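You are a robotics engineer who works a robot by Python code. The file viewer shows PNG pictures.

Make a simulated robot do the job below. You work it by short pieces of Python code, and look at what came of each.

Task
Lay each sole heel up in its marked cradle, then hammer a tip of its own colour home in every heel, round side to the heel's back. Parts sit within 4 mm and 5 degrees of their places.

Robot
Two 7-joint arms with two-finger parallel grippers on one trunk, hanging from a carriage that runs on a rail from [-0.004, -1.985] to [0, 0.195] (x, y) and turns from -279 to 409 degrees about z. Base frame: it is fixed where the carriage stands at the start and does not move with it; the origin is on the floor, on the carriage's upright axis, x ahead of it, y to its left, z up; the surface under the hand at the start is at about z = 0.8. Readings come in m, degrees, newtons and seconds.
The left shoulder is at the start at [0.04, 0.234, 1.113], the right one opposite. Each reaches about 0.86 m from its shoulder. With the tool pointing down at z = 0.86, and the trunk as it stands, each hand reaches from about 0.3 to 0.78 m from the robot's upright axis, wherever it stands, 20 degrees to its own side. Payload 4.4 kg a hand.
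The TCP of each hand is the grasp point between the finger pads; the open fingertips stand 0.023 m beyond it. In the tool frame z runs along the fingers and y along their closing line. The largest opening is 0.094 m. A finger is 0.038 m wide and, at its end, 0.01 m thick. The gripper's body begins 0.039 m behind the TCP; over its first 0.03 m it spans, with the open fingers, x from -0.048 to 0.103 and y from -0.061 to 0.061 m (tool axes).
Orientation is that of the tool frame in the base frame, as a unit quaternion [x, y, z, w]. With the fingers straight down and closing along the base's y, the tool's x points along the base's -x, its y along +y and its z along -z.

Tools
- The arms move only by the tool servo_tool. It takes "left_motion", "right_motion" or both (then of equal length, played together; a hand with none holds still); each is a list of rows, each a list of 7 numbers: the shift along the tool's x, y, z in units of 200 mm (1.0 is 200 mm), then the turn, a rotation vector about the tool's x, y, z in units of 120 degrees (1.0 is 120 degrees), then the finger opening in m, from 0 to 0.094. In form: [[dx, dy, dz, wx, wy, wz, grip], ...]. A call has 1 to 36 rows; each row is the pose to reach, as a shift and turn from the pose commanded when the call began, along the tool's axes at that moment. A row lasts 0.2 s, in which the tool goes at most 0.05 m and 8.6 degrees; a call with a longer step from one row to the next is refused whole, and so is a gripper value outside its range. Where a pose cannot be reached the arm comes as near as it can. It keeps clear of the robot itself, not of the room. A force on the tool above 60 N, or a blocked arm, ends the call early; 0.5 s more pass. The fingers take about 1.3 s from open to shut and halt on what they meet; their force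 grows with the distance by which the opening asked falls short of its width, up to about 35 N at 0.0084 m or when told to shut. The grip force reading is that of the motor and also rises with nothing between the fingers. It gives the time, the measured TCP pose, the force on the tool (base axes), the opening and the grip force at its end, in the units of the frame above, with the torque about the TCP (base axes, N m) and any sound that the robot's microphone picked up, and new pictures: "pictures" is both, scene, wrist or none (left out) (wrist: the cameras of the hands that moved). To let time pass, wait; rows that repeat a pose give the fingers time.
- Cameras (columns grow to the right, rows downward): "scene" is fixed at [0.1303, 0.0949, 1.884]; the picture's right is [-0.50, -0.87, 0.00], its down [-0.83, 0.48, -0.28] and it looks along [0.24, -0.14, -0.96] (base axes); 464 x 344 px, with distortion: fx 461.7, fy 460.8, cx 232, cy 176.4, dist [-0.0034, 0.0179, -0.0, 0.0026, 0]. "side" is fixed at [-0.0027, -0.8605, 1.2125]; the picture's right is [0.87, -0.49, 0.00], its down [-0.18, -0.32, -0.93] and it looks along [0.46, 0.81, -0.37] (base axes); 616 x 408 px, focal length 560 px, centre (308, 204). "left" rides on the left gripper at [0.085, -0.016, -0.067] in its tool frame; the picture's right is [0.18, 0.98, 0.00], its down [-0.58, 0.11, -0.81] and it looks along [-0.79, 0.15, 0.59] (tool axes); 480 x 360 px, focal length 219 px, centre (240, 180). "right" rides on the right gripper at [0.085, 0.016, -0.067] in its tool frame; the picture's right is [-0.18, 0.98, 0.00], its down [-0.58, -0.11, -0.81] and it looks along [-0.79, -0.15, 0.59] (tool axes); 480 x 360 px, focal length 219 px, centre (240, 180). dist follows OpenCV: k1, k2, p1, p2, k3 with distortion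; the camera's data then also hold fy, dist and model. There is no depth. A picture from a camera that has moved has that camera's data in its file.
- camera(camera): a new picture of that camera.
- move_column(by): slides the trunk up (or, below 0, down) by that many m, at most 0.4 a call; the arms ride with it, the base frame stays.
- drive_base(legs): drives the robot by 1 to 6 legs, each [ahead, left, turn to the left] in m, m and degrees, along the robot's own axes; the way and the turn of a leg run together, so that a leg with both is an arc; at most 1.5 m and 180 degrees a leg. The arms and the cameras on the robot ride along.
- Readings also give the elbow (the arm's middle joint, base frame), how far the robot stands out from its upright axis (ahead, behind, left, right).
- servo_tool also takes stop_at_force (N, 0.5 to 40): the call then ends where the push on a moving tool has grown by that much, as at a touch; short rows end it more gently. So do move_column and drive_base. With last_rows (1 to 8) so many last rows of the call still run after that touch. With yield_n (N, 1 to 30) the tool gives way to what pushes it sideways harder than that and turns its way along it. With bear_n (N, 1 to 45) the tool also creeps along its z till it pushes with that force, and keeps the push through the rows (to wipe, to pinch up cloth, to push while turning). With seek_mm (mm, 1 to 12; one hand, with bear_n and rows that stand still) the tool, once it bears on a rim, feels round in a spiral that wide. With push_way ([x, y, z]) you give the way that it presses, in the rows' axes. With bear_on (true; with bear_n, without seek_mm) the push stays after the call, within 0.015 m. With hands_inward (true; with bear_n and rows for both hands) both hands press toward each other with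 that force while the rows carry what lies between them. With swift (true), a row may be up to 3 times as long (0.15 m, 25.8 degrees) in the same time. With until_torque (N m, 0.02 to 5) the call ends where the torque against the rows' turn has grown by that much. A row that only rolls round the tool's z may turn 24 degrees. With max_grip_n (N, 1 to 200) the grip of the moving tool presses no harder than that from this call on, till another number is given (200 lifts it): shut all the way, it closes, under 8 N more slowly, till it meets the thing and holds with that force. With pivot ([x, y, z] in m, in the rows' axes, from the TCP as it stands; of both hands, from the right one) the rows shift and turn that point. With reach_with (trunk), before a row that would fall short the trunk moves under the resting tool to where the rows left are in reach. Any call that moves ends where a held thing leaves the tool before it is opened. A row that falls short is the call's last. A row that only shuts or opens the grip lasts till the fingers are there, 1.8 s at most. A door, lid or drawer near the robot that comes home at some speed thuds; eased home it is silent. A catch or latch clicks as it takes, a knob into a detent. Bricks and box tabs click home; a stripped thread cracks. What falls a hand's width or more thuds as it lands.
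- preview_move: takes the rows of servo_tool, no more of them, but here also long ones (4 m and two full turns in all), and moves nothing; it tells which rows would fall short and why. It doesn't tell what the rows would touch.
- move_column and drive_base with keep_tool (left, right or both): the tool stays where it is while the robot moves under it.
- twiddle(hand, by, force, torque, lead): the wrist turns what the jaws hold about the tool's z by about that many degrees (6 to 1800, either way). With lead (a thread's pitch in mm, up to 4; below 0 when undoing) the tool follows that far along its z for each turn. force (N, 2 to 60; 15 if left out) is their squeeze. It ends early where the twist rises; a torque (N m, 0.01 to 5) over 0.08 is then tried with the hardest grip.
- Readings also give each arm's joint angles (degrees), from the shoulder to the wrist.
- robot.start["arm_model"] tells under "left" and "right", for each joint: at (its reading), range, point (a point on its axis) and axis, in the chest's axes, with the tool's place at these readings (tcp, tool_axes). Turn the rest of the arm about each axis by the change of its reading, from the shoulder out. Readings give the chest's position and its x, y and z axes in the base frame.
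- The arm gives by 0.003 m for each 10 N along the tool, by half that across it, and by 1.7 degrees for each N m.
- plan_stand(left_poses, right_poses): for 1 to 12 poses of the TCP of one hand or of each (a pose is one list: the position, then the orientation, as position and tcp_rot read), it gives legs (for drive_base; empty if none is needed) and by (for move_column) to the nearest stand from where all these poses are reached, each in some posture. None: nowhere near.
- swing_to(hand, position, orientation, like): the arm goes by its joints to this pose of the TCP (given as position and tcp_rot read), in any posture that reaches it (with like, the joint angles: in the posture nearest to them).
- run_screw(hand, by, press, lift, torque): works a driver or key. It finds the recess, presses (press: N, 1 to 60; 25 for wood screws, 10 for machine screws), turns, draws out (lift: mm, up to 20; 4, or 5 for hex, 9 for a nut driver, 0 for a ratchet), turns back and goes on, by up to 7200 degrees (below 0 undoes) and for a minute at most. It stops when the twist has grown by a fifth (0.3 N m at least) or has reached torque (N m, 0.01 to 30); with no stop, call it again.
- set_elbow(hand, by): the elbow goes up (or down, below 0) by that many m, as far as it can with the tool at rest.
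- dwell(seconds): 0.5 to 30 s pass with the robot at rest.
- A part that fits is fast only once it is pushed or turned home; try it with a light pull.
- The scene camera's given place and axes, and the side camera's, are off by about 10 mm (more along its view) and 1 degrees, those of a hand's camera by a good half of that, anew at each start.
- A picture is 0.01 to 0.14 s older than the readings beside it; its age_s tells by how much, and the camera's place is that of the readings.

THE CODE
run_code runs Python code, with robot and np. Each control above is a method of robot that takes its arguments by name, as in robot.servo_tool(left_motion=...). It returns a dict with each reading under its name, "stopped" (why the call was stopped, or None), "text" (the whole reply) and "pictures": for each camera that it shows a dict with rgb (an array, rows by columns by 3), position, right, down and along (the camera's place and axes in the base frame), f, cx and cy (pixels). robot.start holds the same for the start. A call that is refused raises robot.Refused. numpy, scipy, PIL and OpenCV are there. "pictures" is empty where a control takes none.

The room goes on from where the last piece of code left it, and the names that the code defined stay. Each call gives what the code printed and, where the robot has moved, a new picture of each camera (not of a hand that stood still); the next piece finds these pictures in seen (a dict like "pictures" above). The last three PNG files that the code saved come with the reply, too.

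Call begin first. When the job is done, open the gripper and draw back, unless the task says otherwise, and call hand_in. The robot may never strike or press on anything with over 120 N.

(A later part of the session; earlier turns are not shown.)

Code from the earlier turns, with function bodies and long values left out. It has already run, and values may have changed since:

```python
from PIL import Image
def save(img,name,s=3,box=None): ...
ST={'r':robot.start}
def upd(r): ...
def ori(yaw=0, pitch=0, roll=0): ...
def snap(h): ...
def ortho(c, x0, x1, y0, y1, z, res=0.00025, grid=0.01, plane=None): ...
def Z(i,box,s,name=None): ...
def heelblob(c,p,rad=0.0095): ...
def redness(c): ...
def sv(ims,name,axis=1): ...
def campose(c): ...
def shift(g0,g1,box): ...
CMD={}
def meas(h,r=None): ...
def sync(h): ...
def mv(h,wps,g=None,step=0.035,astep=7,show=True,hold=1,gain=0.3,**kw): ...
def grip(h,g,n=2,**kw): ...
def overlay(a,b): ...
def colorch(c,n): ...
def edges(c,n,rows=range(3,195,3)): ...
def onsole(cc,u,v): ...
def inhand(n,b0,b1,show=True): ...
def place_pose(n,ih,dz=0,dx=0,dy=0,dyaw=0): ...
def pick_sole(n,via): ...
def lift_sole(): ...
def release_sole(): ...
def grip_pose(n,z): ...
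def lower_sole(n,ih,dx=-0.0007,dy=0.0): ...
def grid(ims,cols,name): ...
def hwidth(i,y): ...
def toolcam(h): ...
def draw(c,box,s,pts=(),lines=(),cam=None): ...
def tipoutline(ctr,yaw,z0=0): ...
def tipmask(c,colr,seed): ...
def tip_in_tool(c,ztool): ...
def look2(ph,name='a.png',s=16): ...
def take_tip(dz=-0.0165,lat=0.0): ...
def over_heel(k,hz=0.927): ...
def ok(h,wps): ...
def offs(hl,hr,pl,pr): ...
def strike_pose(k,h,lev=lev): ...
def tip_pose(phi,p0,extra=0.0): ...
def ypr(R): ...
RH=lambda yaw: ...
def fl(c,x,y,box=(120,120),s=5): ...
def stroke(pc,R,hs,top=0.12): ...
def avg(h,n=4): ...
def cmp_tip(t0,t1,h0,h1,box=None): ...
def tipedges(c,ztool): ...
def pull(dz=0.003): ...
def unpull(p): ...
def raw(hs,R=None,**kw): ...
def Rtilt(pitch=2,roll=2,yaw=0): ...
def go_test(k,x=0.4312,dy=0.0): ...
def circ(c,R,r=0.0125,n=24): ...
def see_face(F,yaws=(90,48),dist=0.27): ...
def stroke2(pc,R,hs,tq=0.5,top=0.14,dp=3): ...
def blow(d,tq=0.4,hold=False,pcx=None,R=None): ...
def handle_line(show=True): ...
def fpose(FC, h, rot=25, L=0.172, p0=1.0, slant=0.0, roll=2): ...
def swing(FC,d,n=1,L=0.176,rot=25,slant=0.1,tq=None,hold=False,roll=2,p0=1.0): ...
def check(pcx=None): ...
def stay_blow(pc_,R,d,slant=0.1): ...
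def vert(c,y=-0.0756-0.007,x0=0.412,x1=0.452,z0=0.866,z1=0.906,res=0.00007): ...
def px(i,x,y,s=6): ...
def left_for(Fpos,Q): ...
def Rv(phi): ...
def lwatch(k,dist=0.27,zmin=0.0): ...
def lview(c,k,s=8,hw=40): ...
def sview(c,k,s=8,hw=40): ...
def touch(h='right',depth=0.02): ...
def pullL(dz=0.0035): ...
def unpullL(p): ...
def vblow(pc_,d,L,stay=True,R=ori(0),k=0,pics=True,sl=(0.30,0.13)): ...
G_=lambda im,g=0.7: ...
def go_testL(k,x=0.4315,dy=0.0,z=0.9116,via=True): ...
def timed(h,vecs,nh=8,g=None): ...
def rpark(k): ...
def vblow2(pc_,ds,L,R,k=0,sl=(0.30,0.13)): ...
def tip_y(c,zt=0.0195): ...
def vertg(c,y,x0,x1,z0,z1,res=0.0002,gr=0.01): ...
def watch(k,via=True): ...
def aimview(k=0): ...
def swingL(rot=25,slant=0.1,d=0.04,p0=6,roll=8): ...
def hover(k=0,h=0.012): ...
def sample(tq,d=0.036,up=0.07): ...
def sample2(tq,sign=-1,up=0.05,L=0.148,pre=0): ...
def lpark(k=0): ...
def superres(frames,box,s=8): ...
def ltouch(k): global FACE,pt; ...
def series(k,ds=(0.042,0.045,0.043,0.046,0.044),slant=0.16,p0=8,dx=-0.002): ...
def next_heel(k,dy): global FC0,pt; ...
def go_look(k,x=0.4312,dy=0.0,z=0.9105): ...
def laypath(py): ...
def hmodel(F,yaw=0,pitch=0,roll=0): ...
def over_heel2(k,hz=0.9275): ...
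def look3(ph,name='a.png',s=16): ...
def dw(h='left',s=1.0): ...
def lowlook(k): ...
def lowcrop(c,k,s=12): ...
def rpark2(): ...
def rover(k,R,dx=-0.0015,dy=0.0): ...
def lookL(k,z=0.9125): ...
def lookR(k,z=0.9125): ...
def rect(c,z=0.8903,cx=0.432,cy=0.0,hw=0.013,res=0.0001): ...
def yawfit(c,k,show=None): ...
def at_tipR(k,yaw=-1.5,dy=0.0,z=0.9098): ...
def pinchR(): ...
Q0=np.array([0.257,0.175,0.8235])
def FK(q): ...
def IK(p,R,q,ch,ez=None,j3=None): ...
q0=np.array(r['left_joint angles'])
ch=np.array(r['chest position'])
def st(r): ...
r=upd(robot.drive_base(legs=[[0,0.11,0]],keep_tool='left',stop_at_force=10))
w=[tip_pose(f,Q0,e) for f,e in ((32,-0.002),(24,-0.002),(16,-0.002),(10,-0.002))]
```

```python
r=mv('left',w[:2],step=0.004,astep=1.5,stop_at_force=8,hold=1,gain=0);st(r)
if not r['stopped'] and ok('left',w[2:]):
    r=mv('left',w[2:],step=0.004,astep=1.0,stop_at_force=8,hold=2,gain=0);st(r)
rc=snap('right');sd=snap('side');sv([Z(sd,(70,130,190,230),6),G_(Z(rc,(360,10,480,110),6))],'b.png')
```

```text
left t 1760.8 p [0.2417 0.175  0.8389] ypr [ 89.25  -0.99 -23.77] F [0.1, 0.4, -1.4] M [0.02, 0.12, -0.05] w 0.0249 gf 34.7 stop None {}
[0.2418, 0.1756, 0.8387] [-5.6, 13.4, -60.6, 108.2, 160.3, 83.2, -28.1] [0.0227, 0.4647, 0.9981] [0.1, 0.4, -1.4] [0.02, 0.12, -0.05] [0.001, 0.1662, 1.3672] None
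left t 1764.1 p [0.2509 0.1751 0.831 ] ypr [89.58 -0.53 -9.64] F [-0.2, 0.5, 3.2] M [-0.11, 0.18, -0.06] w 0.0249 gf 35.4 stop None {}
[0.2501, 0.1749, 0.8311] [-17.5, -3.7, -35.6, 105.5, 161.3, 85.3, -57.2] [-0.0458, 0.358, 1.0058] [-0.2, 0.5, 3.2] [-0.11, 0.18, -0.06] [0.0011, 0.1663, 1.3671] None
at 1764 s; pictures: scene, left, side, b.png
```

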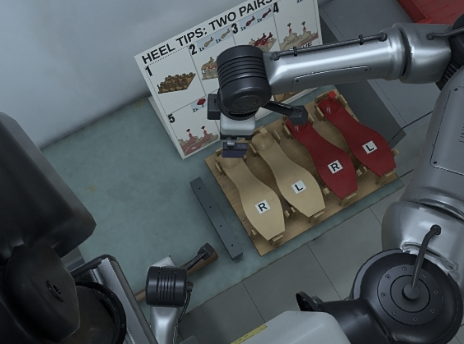

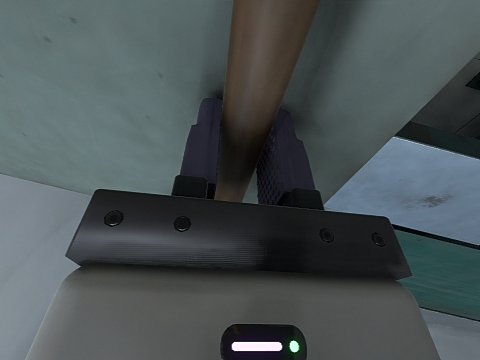

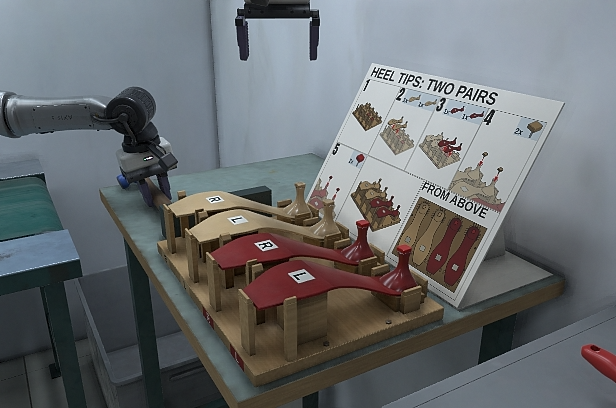

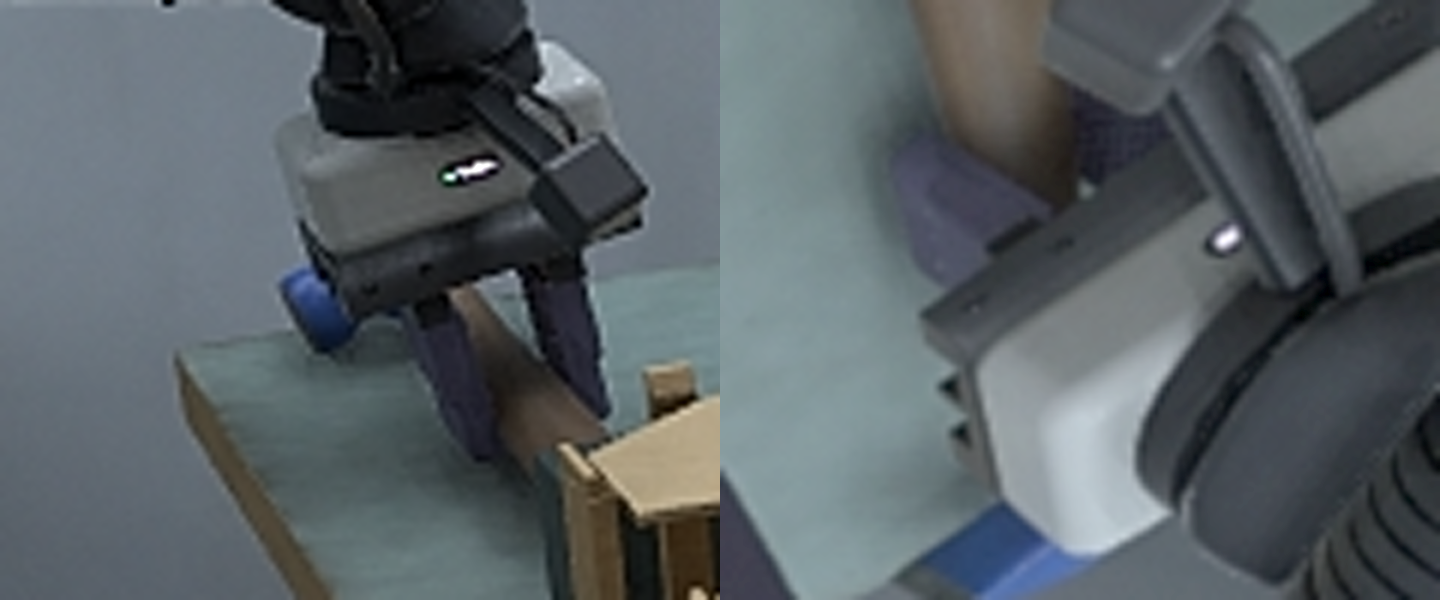

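```python
s0=snap('side')
r=grip('left',0.0,n=4,max_grip_n=8);r=grip('left',0.0,n=4,max_grip_n=3)
r=grip('left',0.034,n=4,max_grip_n=200);print(r['text'])
s1=snap('side');save(overlay(s0['rgb'],s1['rgb']),'a.png',8,(90,130,200,220))
sync('left');p,R=CMD['left']
w=[(p+R.apply([0,0,-0.03]),R),tip_pose(20,Q0,0.07)]
if ok('left',w):
    r=mv('left',w,step=0.004,astep=1.5,stop_at_force=3,hold=1);st(r)
s2=snap('side');sv([Z(s1,(70,130,190,230),6),Z(s2,(70,130,190,230),6)],'b.png')
```

```text
left t 1765.0 p [0.2499 0.1767 0.8302] ypr [ 89.52  -0.86 -10.06] F [0.6, -0.1, -0.3] M [-0.01, 0.13, 0.0] w 0.0253 gf 8.6 stop None
left t 1765.9 p [0.25   0.1766 0.8301] ypr [ 89.37  -0.71 -10.05] F [0.3, -0.3, 0.0] M [0.0, 0.01, -0.01] w 0.0257 gf 5.5 stop None
left t 1768.5 p [0.2496 0.1771 0.8302] ypr [ 90.24  -0.06 -10.14] F [0.6, 0.2, -0.2] M [-0.01, 0.0, -0.01] w 0.034 gf 0.0 stop None
time: 1768.5
left_position: [0.2496, 0.1771, 0.8302]
left_tcp_rot: [0.706, -0.703, 0.062, -0.063]
left_ft_force: [0.6, 0.2, -0.2]
left_mean force: [-0.01, -0.2, -0.04]
left_moment: [-0.01, 0.0, -0.01]
left_grip_width: 0.034
left_grip_force: 0.0
left_joint angles: [-17.9, -3.6, -35.4, 105.6, 161.3, 84.2, -56.8]
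left_elbow: [-0.0513, 0.3628, 1.0043]
right_position: [0.401, -0.071, 1.1209]
right_tcp_rot: [-0.502, 0.864, 0.023, 0.038]
right_ft_force: [0.0, -0.2, 0.4]
right_mean force: [0.1, -0.07, 0.04]
right_moment: [0.01, -0.04, 0.0]
right_grip_width: 0.0941
right_grip_force: 0.0
right_joint angles: [74.4, 59.5, -87.1, 128.4, 76.5, -81.7, 8.7]
right_elbow: [0.25, -0.3752, 1.3134]
left joints allow a turn about the tool's z of: [120.0, -20.0]
trunk travel left (down, up): [-0.504, 0.266]
robot x, y, heading: [-0.0002, 0.1635, -0.1]
stands out: [0.463, 0.124, 0.298, 0.608]
chest position: [0.0009, 0.1662, 1.367]
chest axes: [[1.0, -0.003, -0.0001], [0.003, 1.0, 0.0], [0.0001, 0.0, 1.0]]
stops so far: 1, the hardest at 116 N
left t 1772.8 p [0.2461 0.175  0.9058] ypr [ 89.66   0.23 -19.76] F [-0.3, 1.0, 0.2] M [-0.03, 0.0, -0.03] w 0.034 gf 0.1 stop None {}
[0.2465, 0.1751, 0.9065] [-22.9, -4.7, -38.5, 119.3, 152.2, 85.8, -60.1] [-0.0844, 0.3503, 1.0116] [-0.3, 1.0, 0.2] [-0.03, 0.0, -0.03] [0.0009, 0.1662, 1.3664] None
at 1773 s; pictures: scene, left, side, a.png, b.png
```

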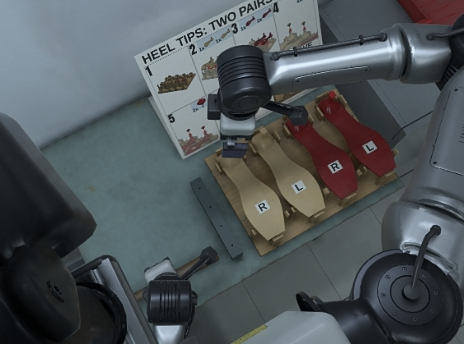

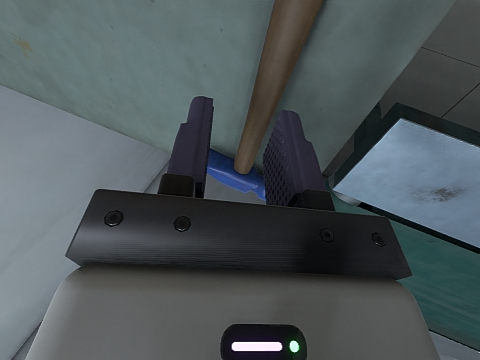

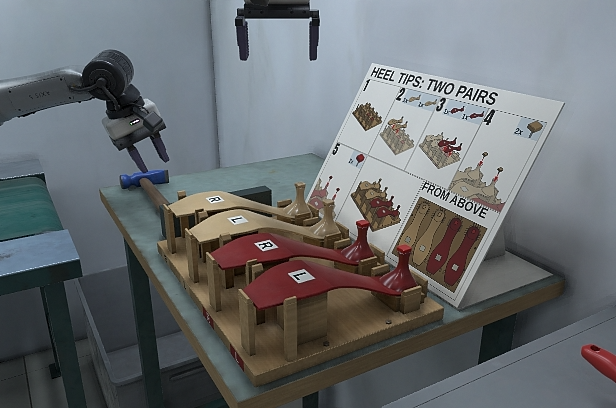

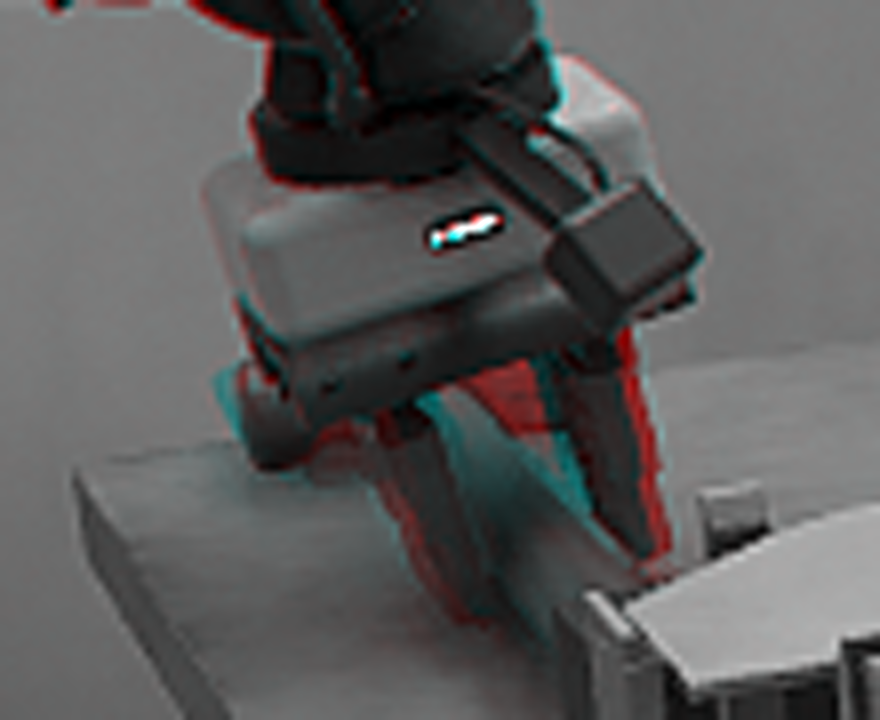

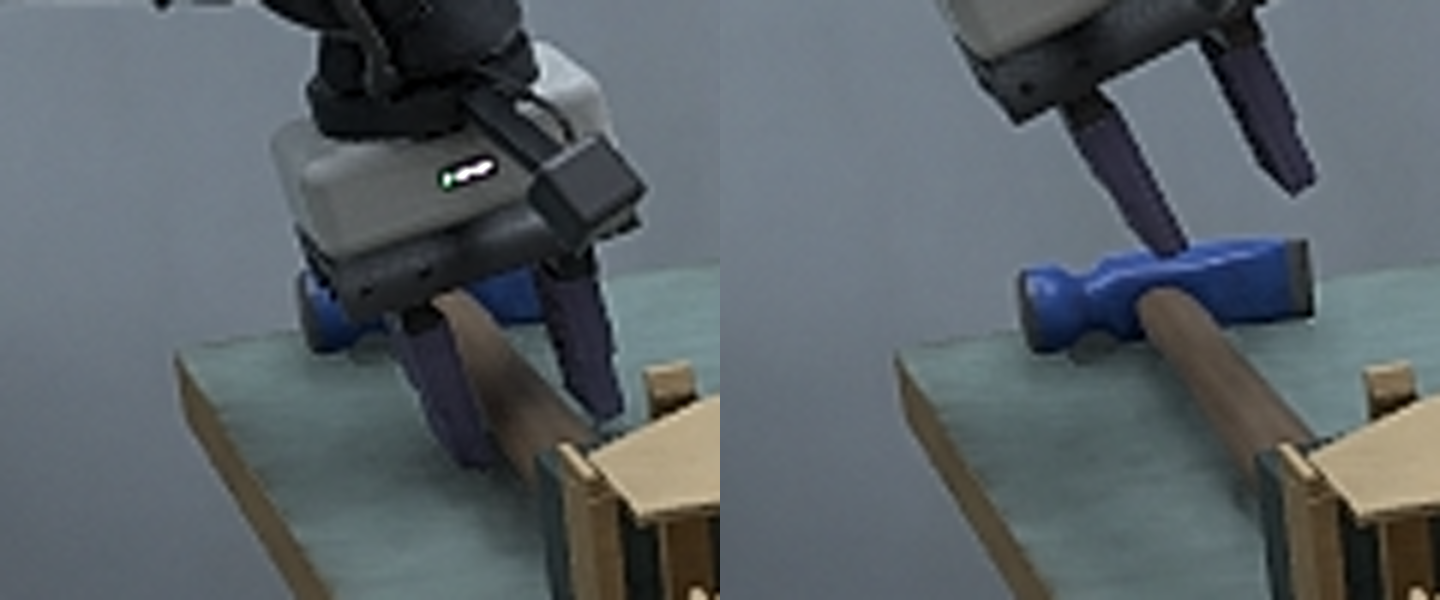

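```python
w=[tip_pose(35,Q0,0.16),(np.array([0.27,0.30,1.08]),tip_pose(45,Q0)[1])]
if ok('left',w):
    r=mv('left',w,g=0.094,step=0.02,astep=4,hold=1);st(r)
p,R=CMD['right'];w=[([0.36,-0.22,1.15],ori(30))]
if ok('right',w): mv('right',w,step=0.025,hold=1)
r=upd(robot.drive_base(legs=[[0,-0.45,0]]));print(r['robot x, y, heading'],r['stopped']);sync('left');sync('right');st(r)
s0=robot.start['pictures']['scene'];sc=avg('scene',3)
sv([Z(s0,(80,200,260,344),4),Z(sc,(80,200,260,344),4)],'a.png')
save(overlay(robot.start['pictures']['side']['rgb'],avg('side',3)['rgb']),'b.png',2)
```

```text
left hand would fall short: row 2 (row 2: joint 4 at its end (1 is at the shoulder); short by 0.074 m and 5.0 degrees; the last pose is in reach with the trunk moved by 0.1 m; with reach_with the robot looks for a place from which the rows are in reach)
right t 1774.8 p [ 0.3614 -0.2207  1.1492] ypr [30.11 -0.14  0.14] F [0.1, 0.0, -0.2] M [0.01, 0.04, -0.03] w 0.0941 gf 0.0 stop None {}
[-0.0024, -0.015, -0.2] stopped in leg 1: the robot was blocked (the scanner: something stands in an arm's way); the commanded pose is now the measured one
[0.2471, -0.0097, 0.9065] [-22.9, -4.5, -38.3, 119.5, 152.3, 85.8, -60.1] [-0.0822, 0.1659, 1.0161] [-0.4, -0.2, 0.3] [0.03, 0.03, 0.01] [0.0003, -0.0197, 1.3658] stopped in leg 1: the robot was blocked (the scanner: something stands in an arm's way); the commanded pose is now the measured one
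at 1782 s; pictures: scene, right, left, side, a.png, b.png
```

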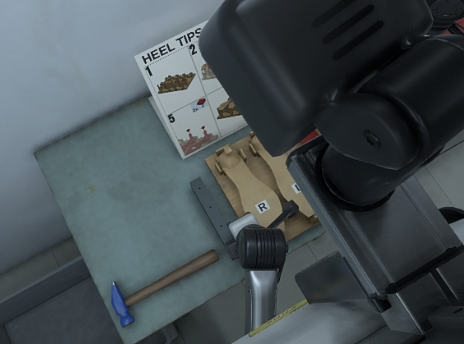

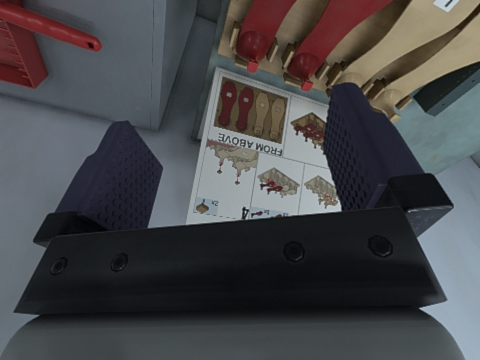

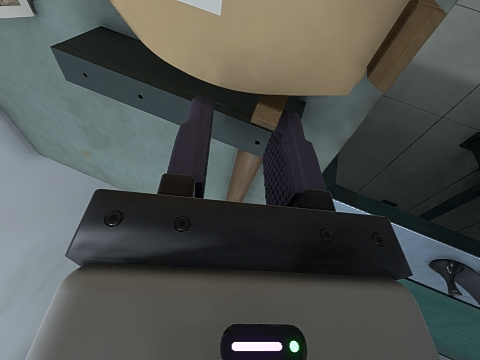

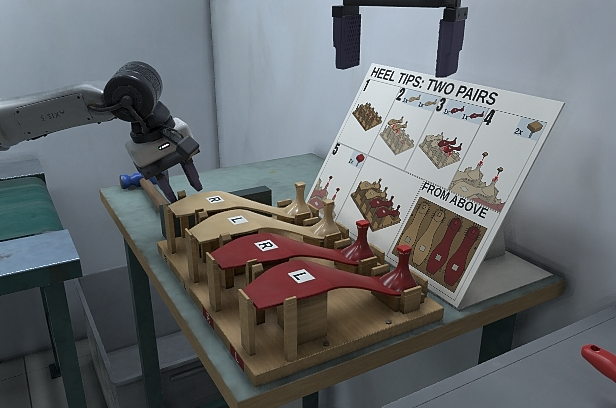

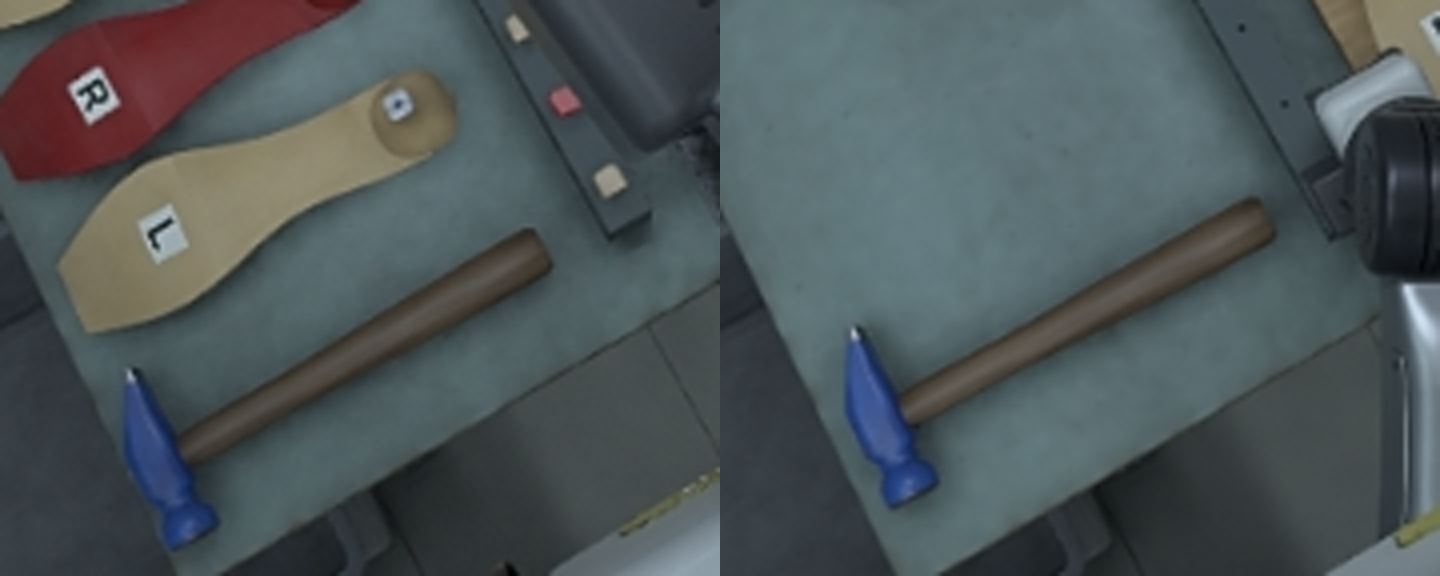

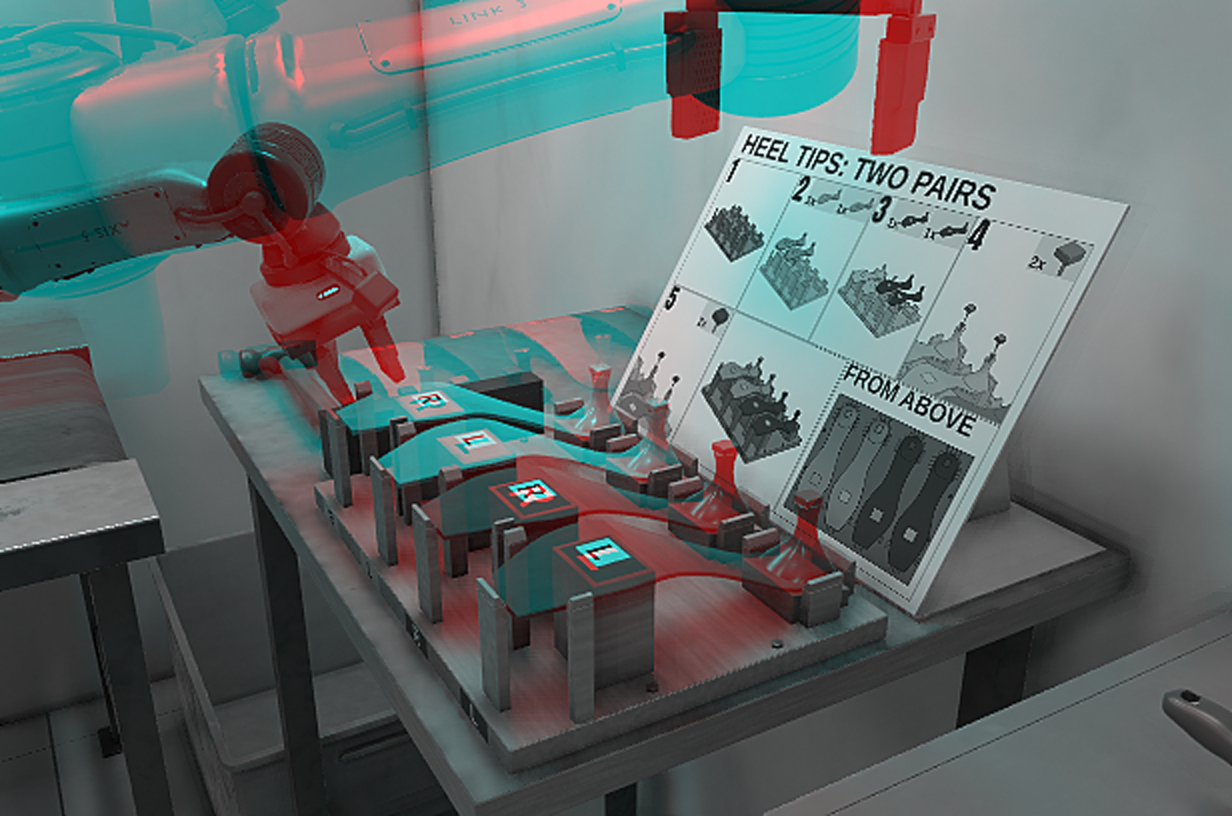

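```python
p,R=CMD['left']
w=[(p+[0,0.005,0.03],R),(p+[0.03,0.03,0.10],R)]
if ok('left',w):
    r=mv('left',w,step=0.006,stop_at_force=3,hold=1);st(r)
s3=avg('side',3)
save(overlay(s2['rgb'],s3['rgb']),'a.png',4,(140,160,460,390))
```

```text
left t 1786.5 p [0.2768 0.0196 1.0058] ypr [ 89.67   0.23 -19.77] F [0.5, -0.6, -0.6] M [0.01, 0.01, 0.04] w 0.034 gf 0.1 stop None {}
[0.2768, 0.0204, 1.0056] [-17.5, -9.3, -35.4, 133.6, 152.3, 103.8, -71.9] [-0.0448, 0.136, 1.0091] [0.5, -0.6, -0.6] [0.01, 0.01, 0.04] [0.0007, -0.0185, 1.3654] None
at 1787 s; pictures: scene, left, side, a.png
```

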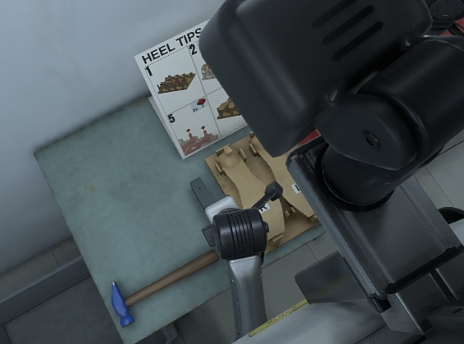

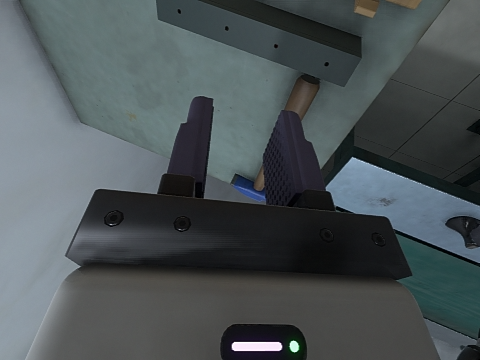

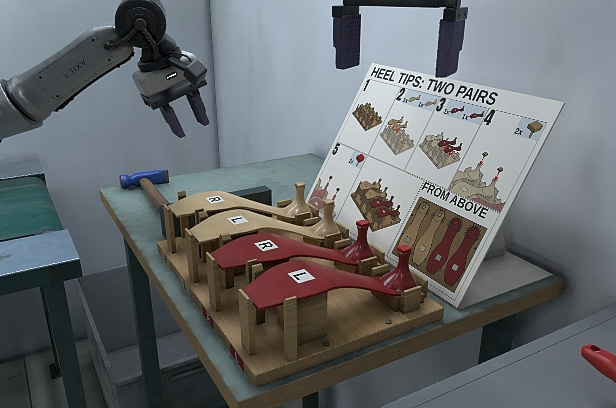

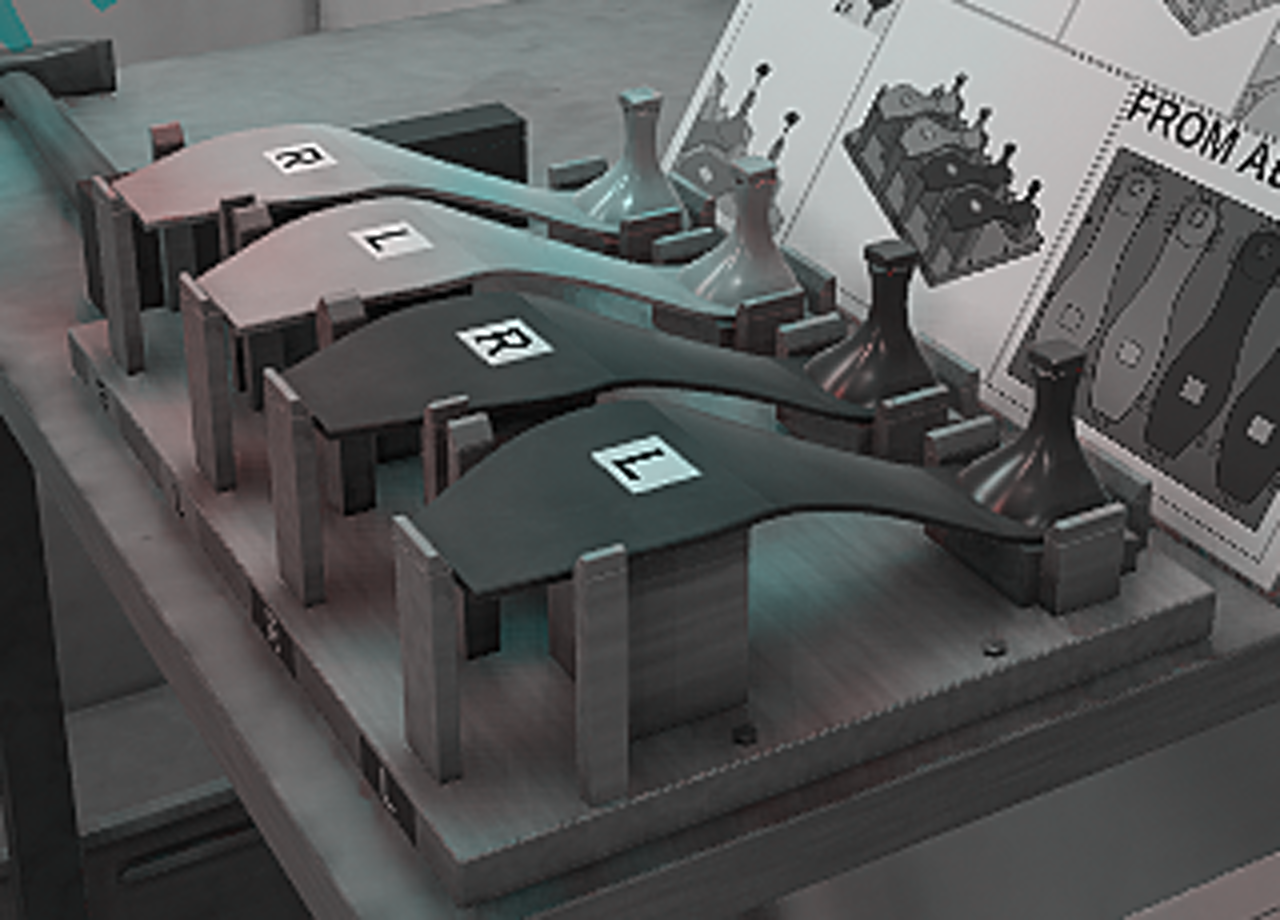

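```python
grip('left',0.094,n=3)
r=upd(robot.move_column(by=0.13));st(r)
if not r['stopped'] and r['left_position'][2]>1.1:
    r=upd(robot.drive_base(legs=[[0,-0.6,0]]));print(r['robot x, y, heading'],r['stopped']);print(r['left_position'],r['right_position'])
sync('left');sync('right')
sc=avg('scene',4);sd=avg('side',4)
Z(sc,(190,70,420,270),5,'a.png');Z(sd,(150,165,460,395),4,'b.png');
Image.fromarray(ortho(sc,0.18,0.50,-0.42,0.0,0.862,0.0004)).save('c.png')
```

```text
left t 1788.3 p [0.2759 0.0227 1.0077] ypr [ 89.8    0.3  -19.71] F [0.3, 0.2, -0.1] M [0.03, -0.01, -0.01] w 0.0937 gf 0.2 stop None
[0.2752, 0.021, 1.1362] [-17.7, -9.4, -35.3, 133.6, 152.2, 103.6, -72.1] [-0.0474, 0.1376, 1.1382] [-0.7, -0.6, 0.9] [0.0, 0.02, 0.03] [0.0002, -0.0199, 1.4963] None
[-0.0008, -0.6234, -0.0] None
[0.2742, -0.5801, 1.1354] [0.3596, -1.0075, 1.28]
at 1794 s; pictures: scene, right, left, side, a.png, b.png, c.png
```

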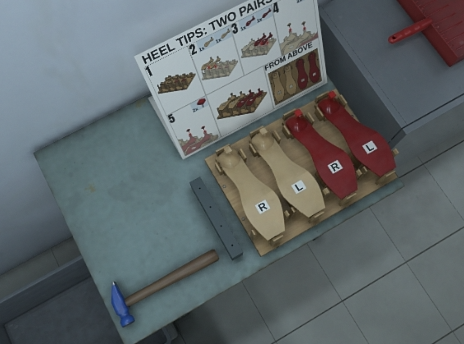

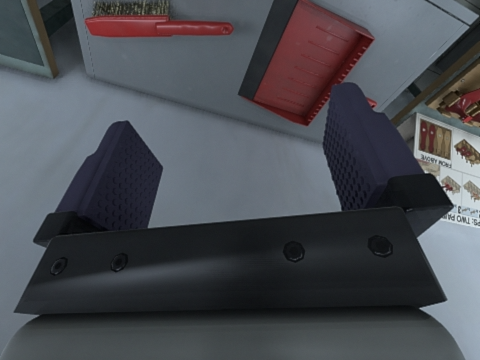

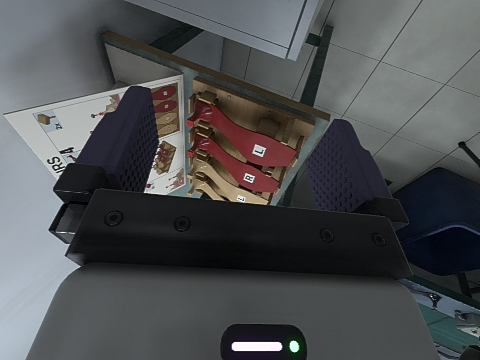

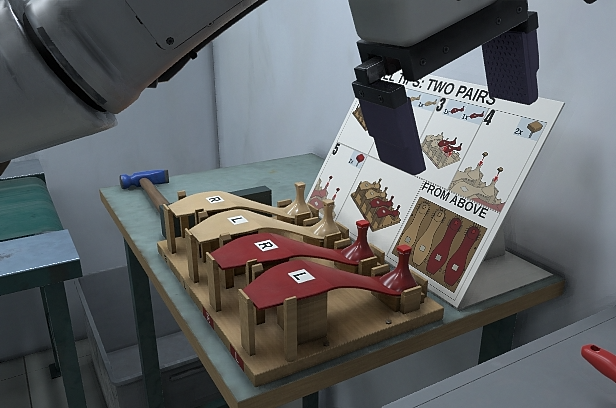

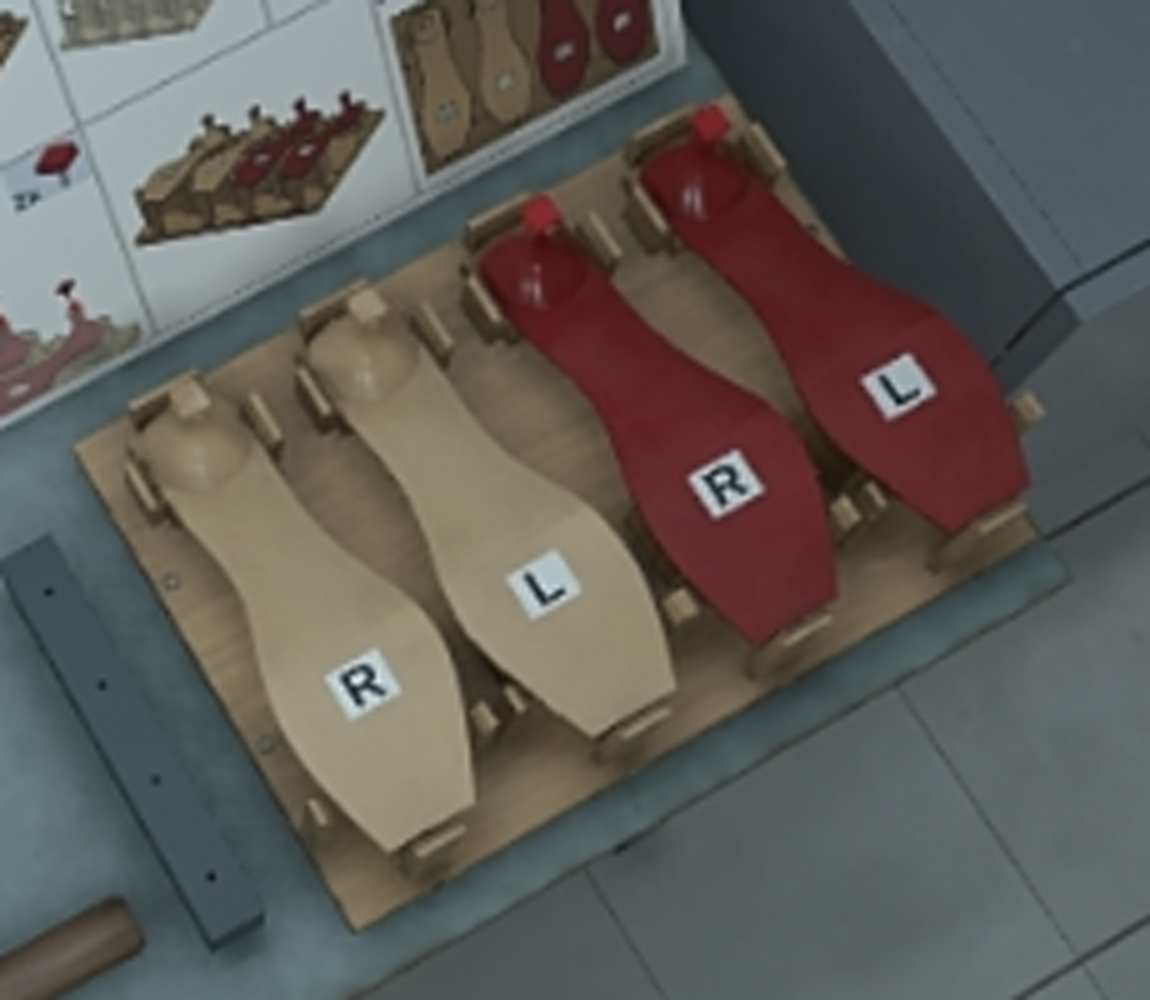

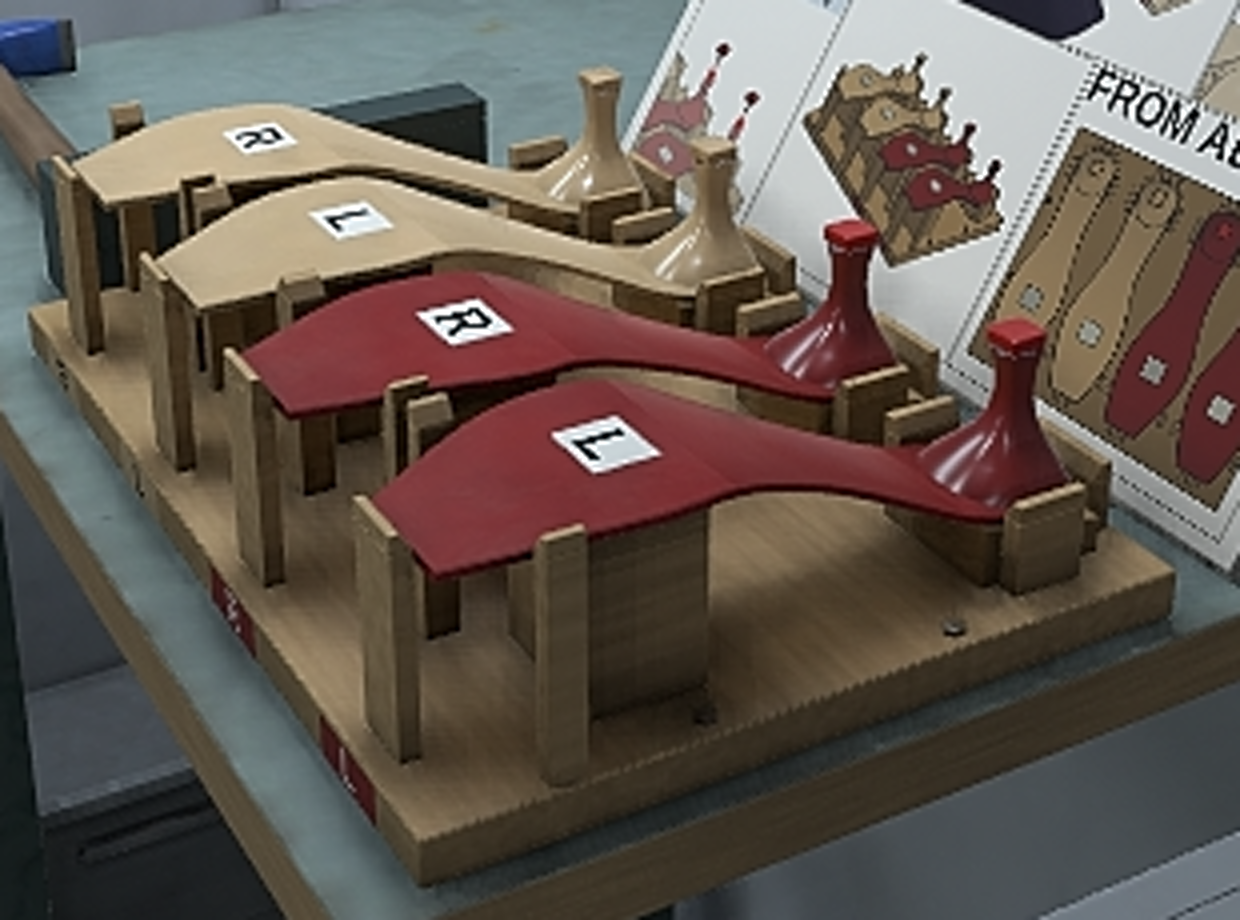

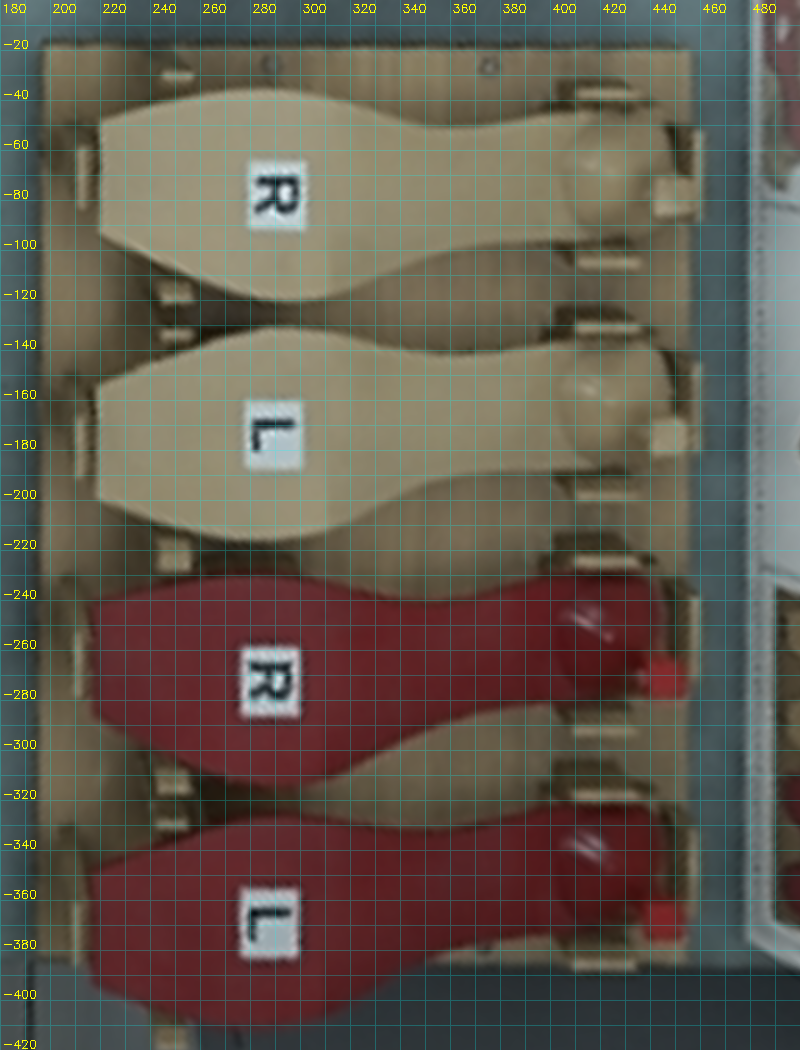

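Request:
hand_in()

```text
Handed in.
```

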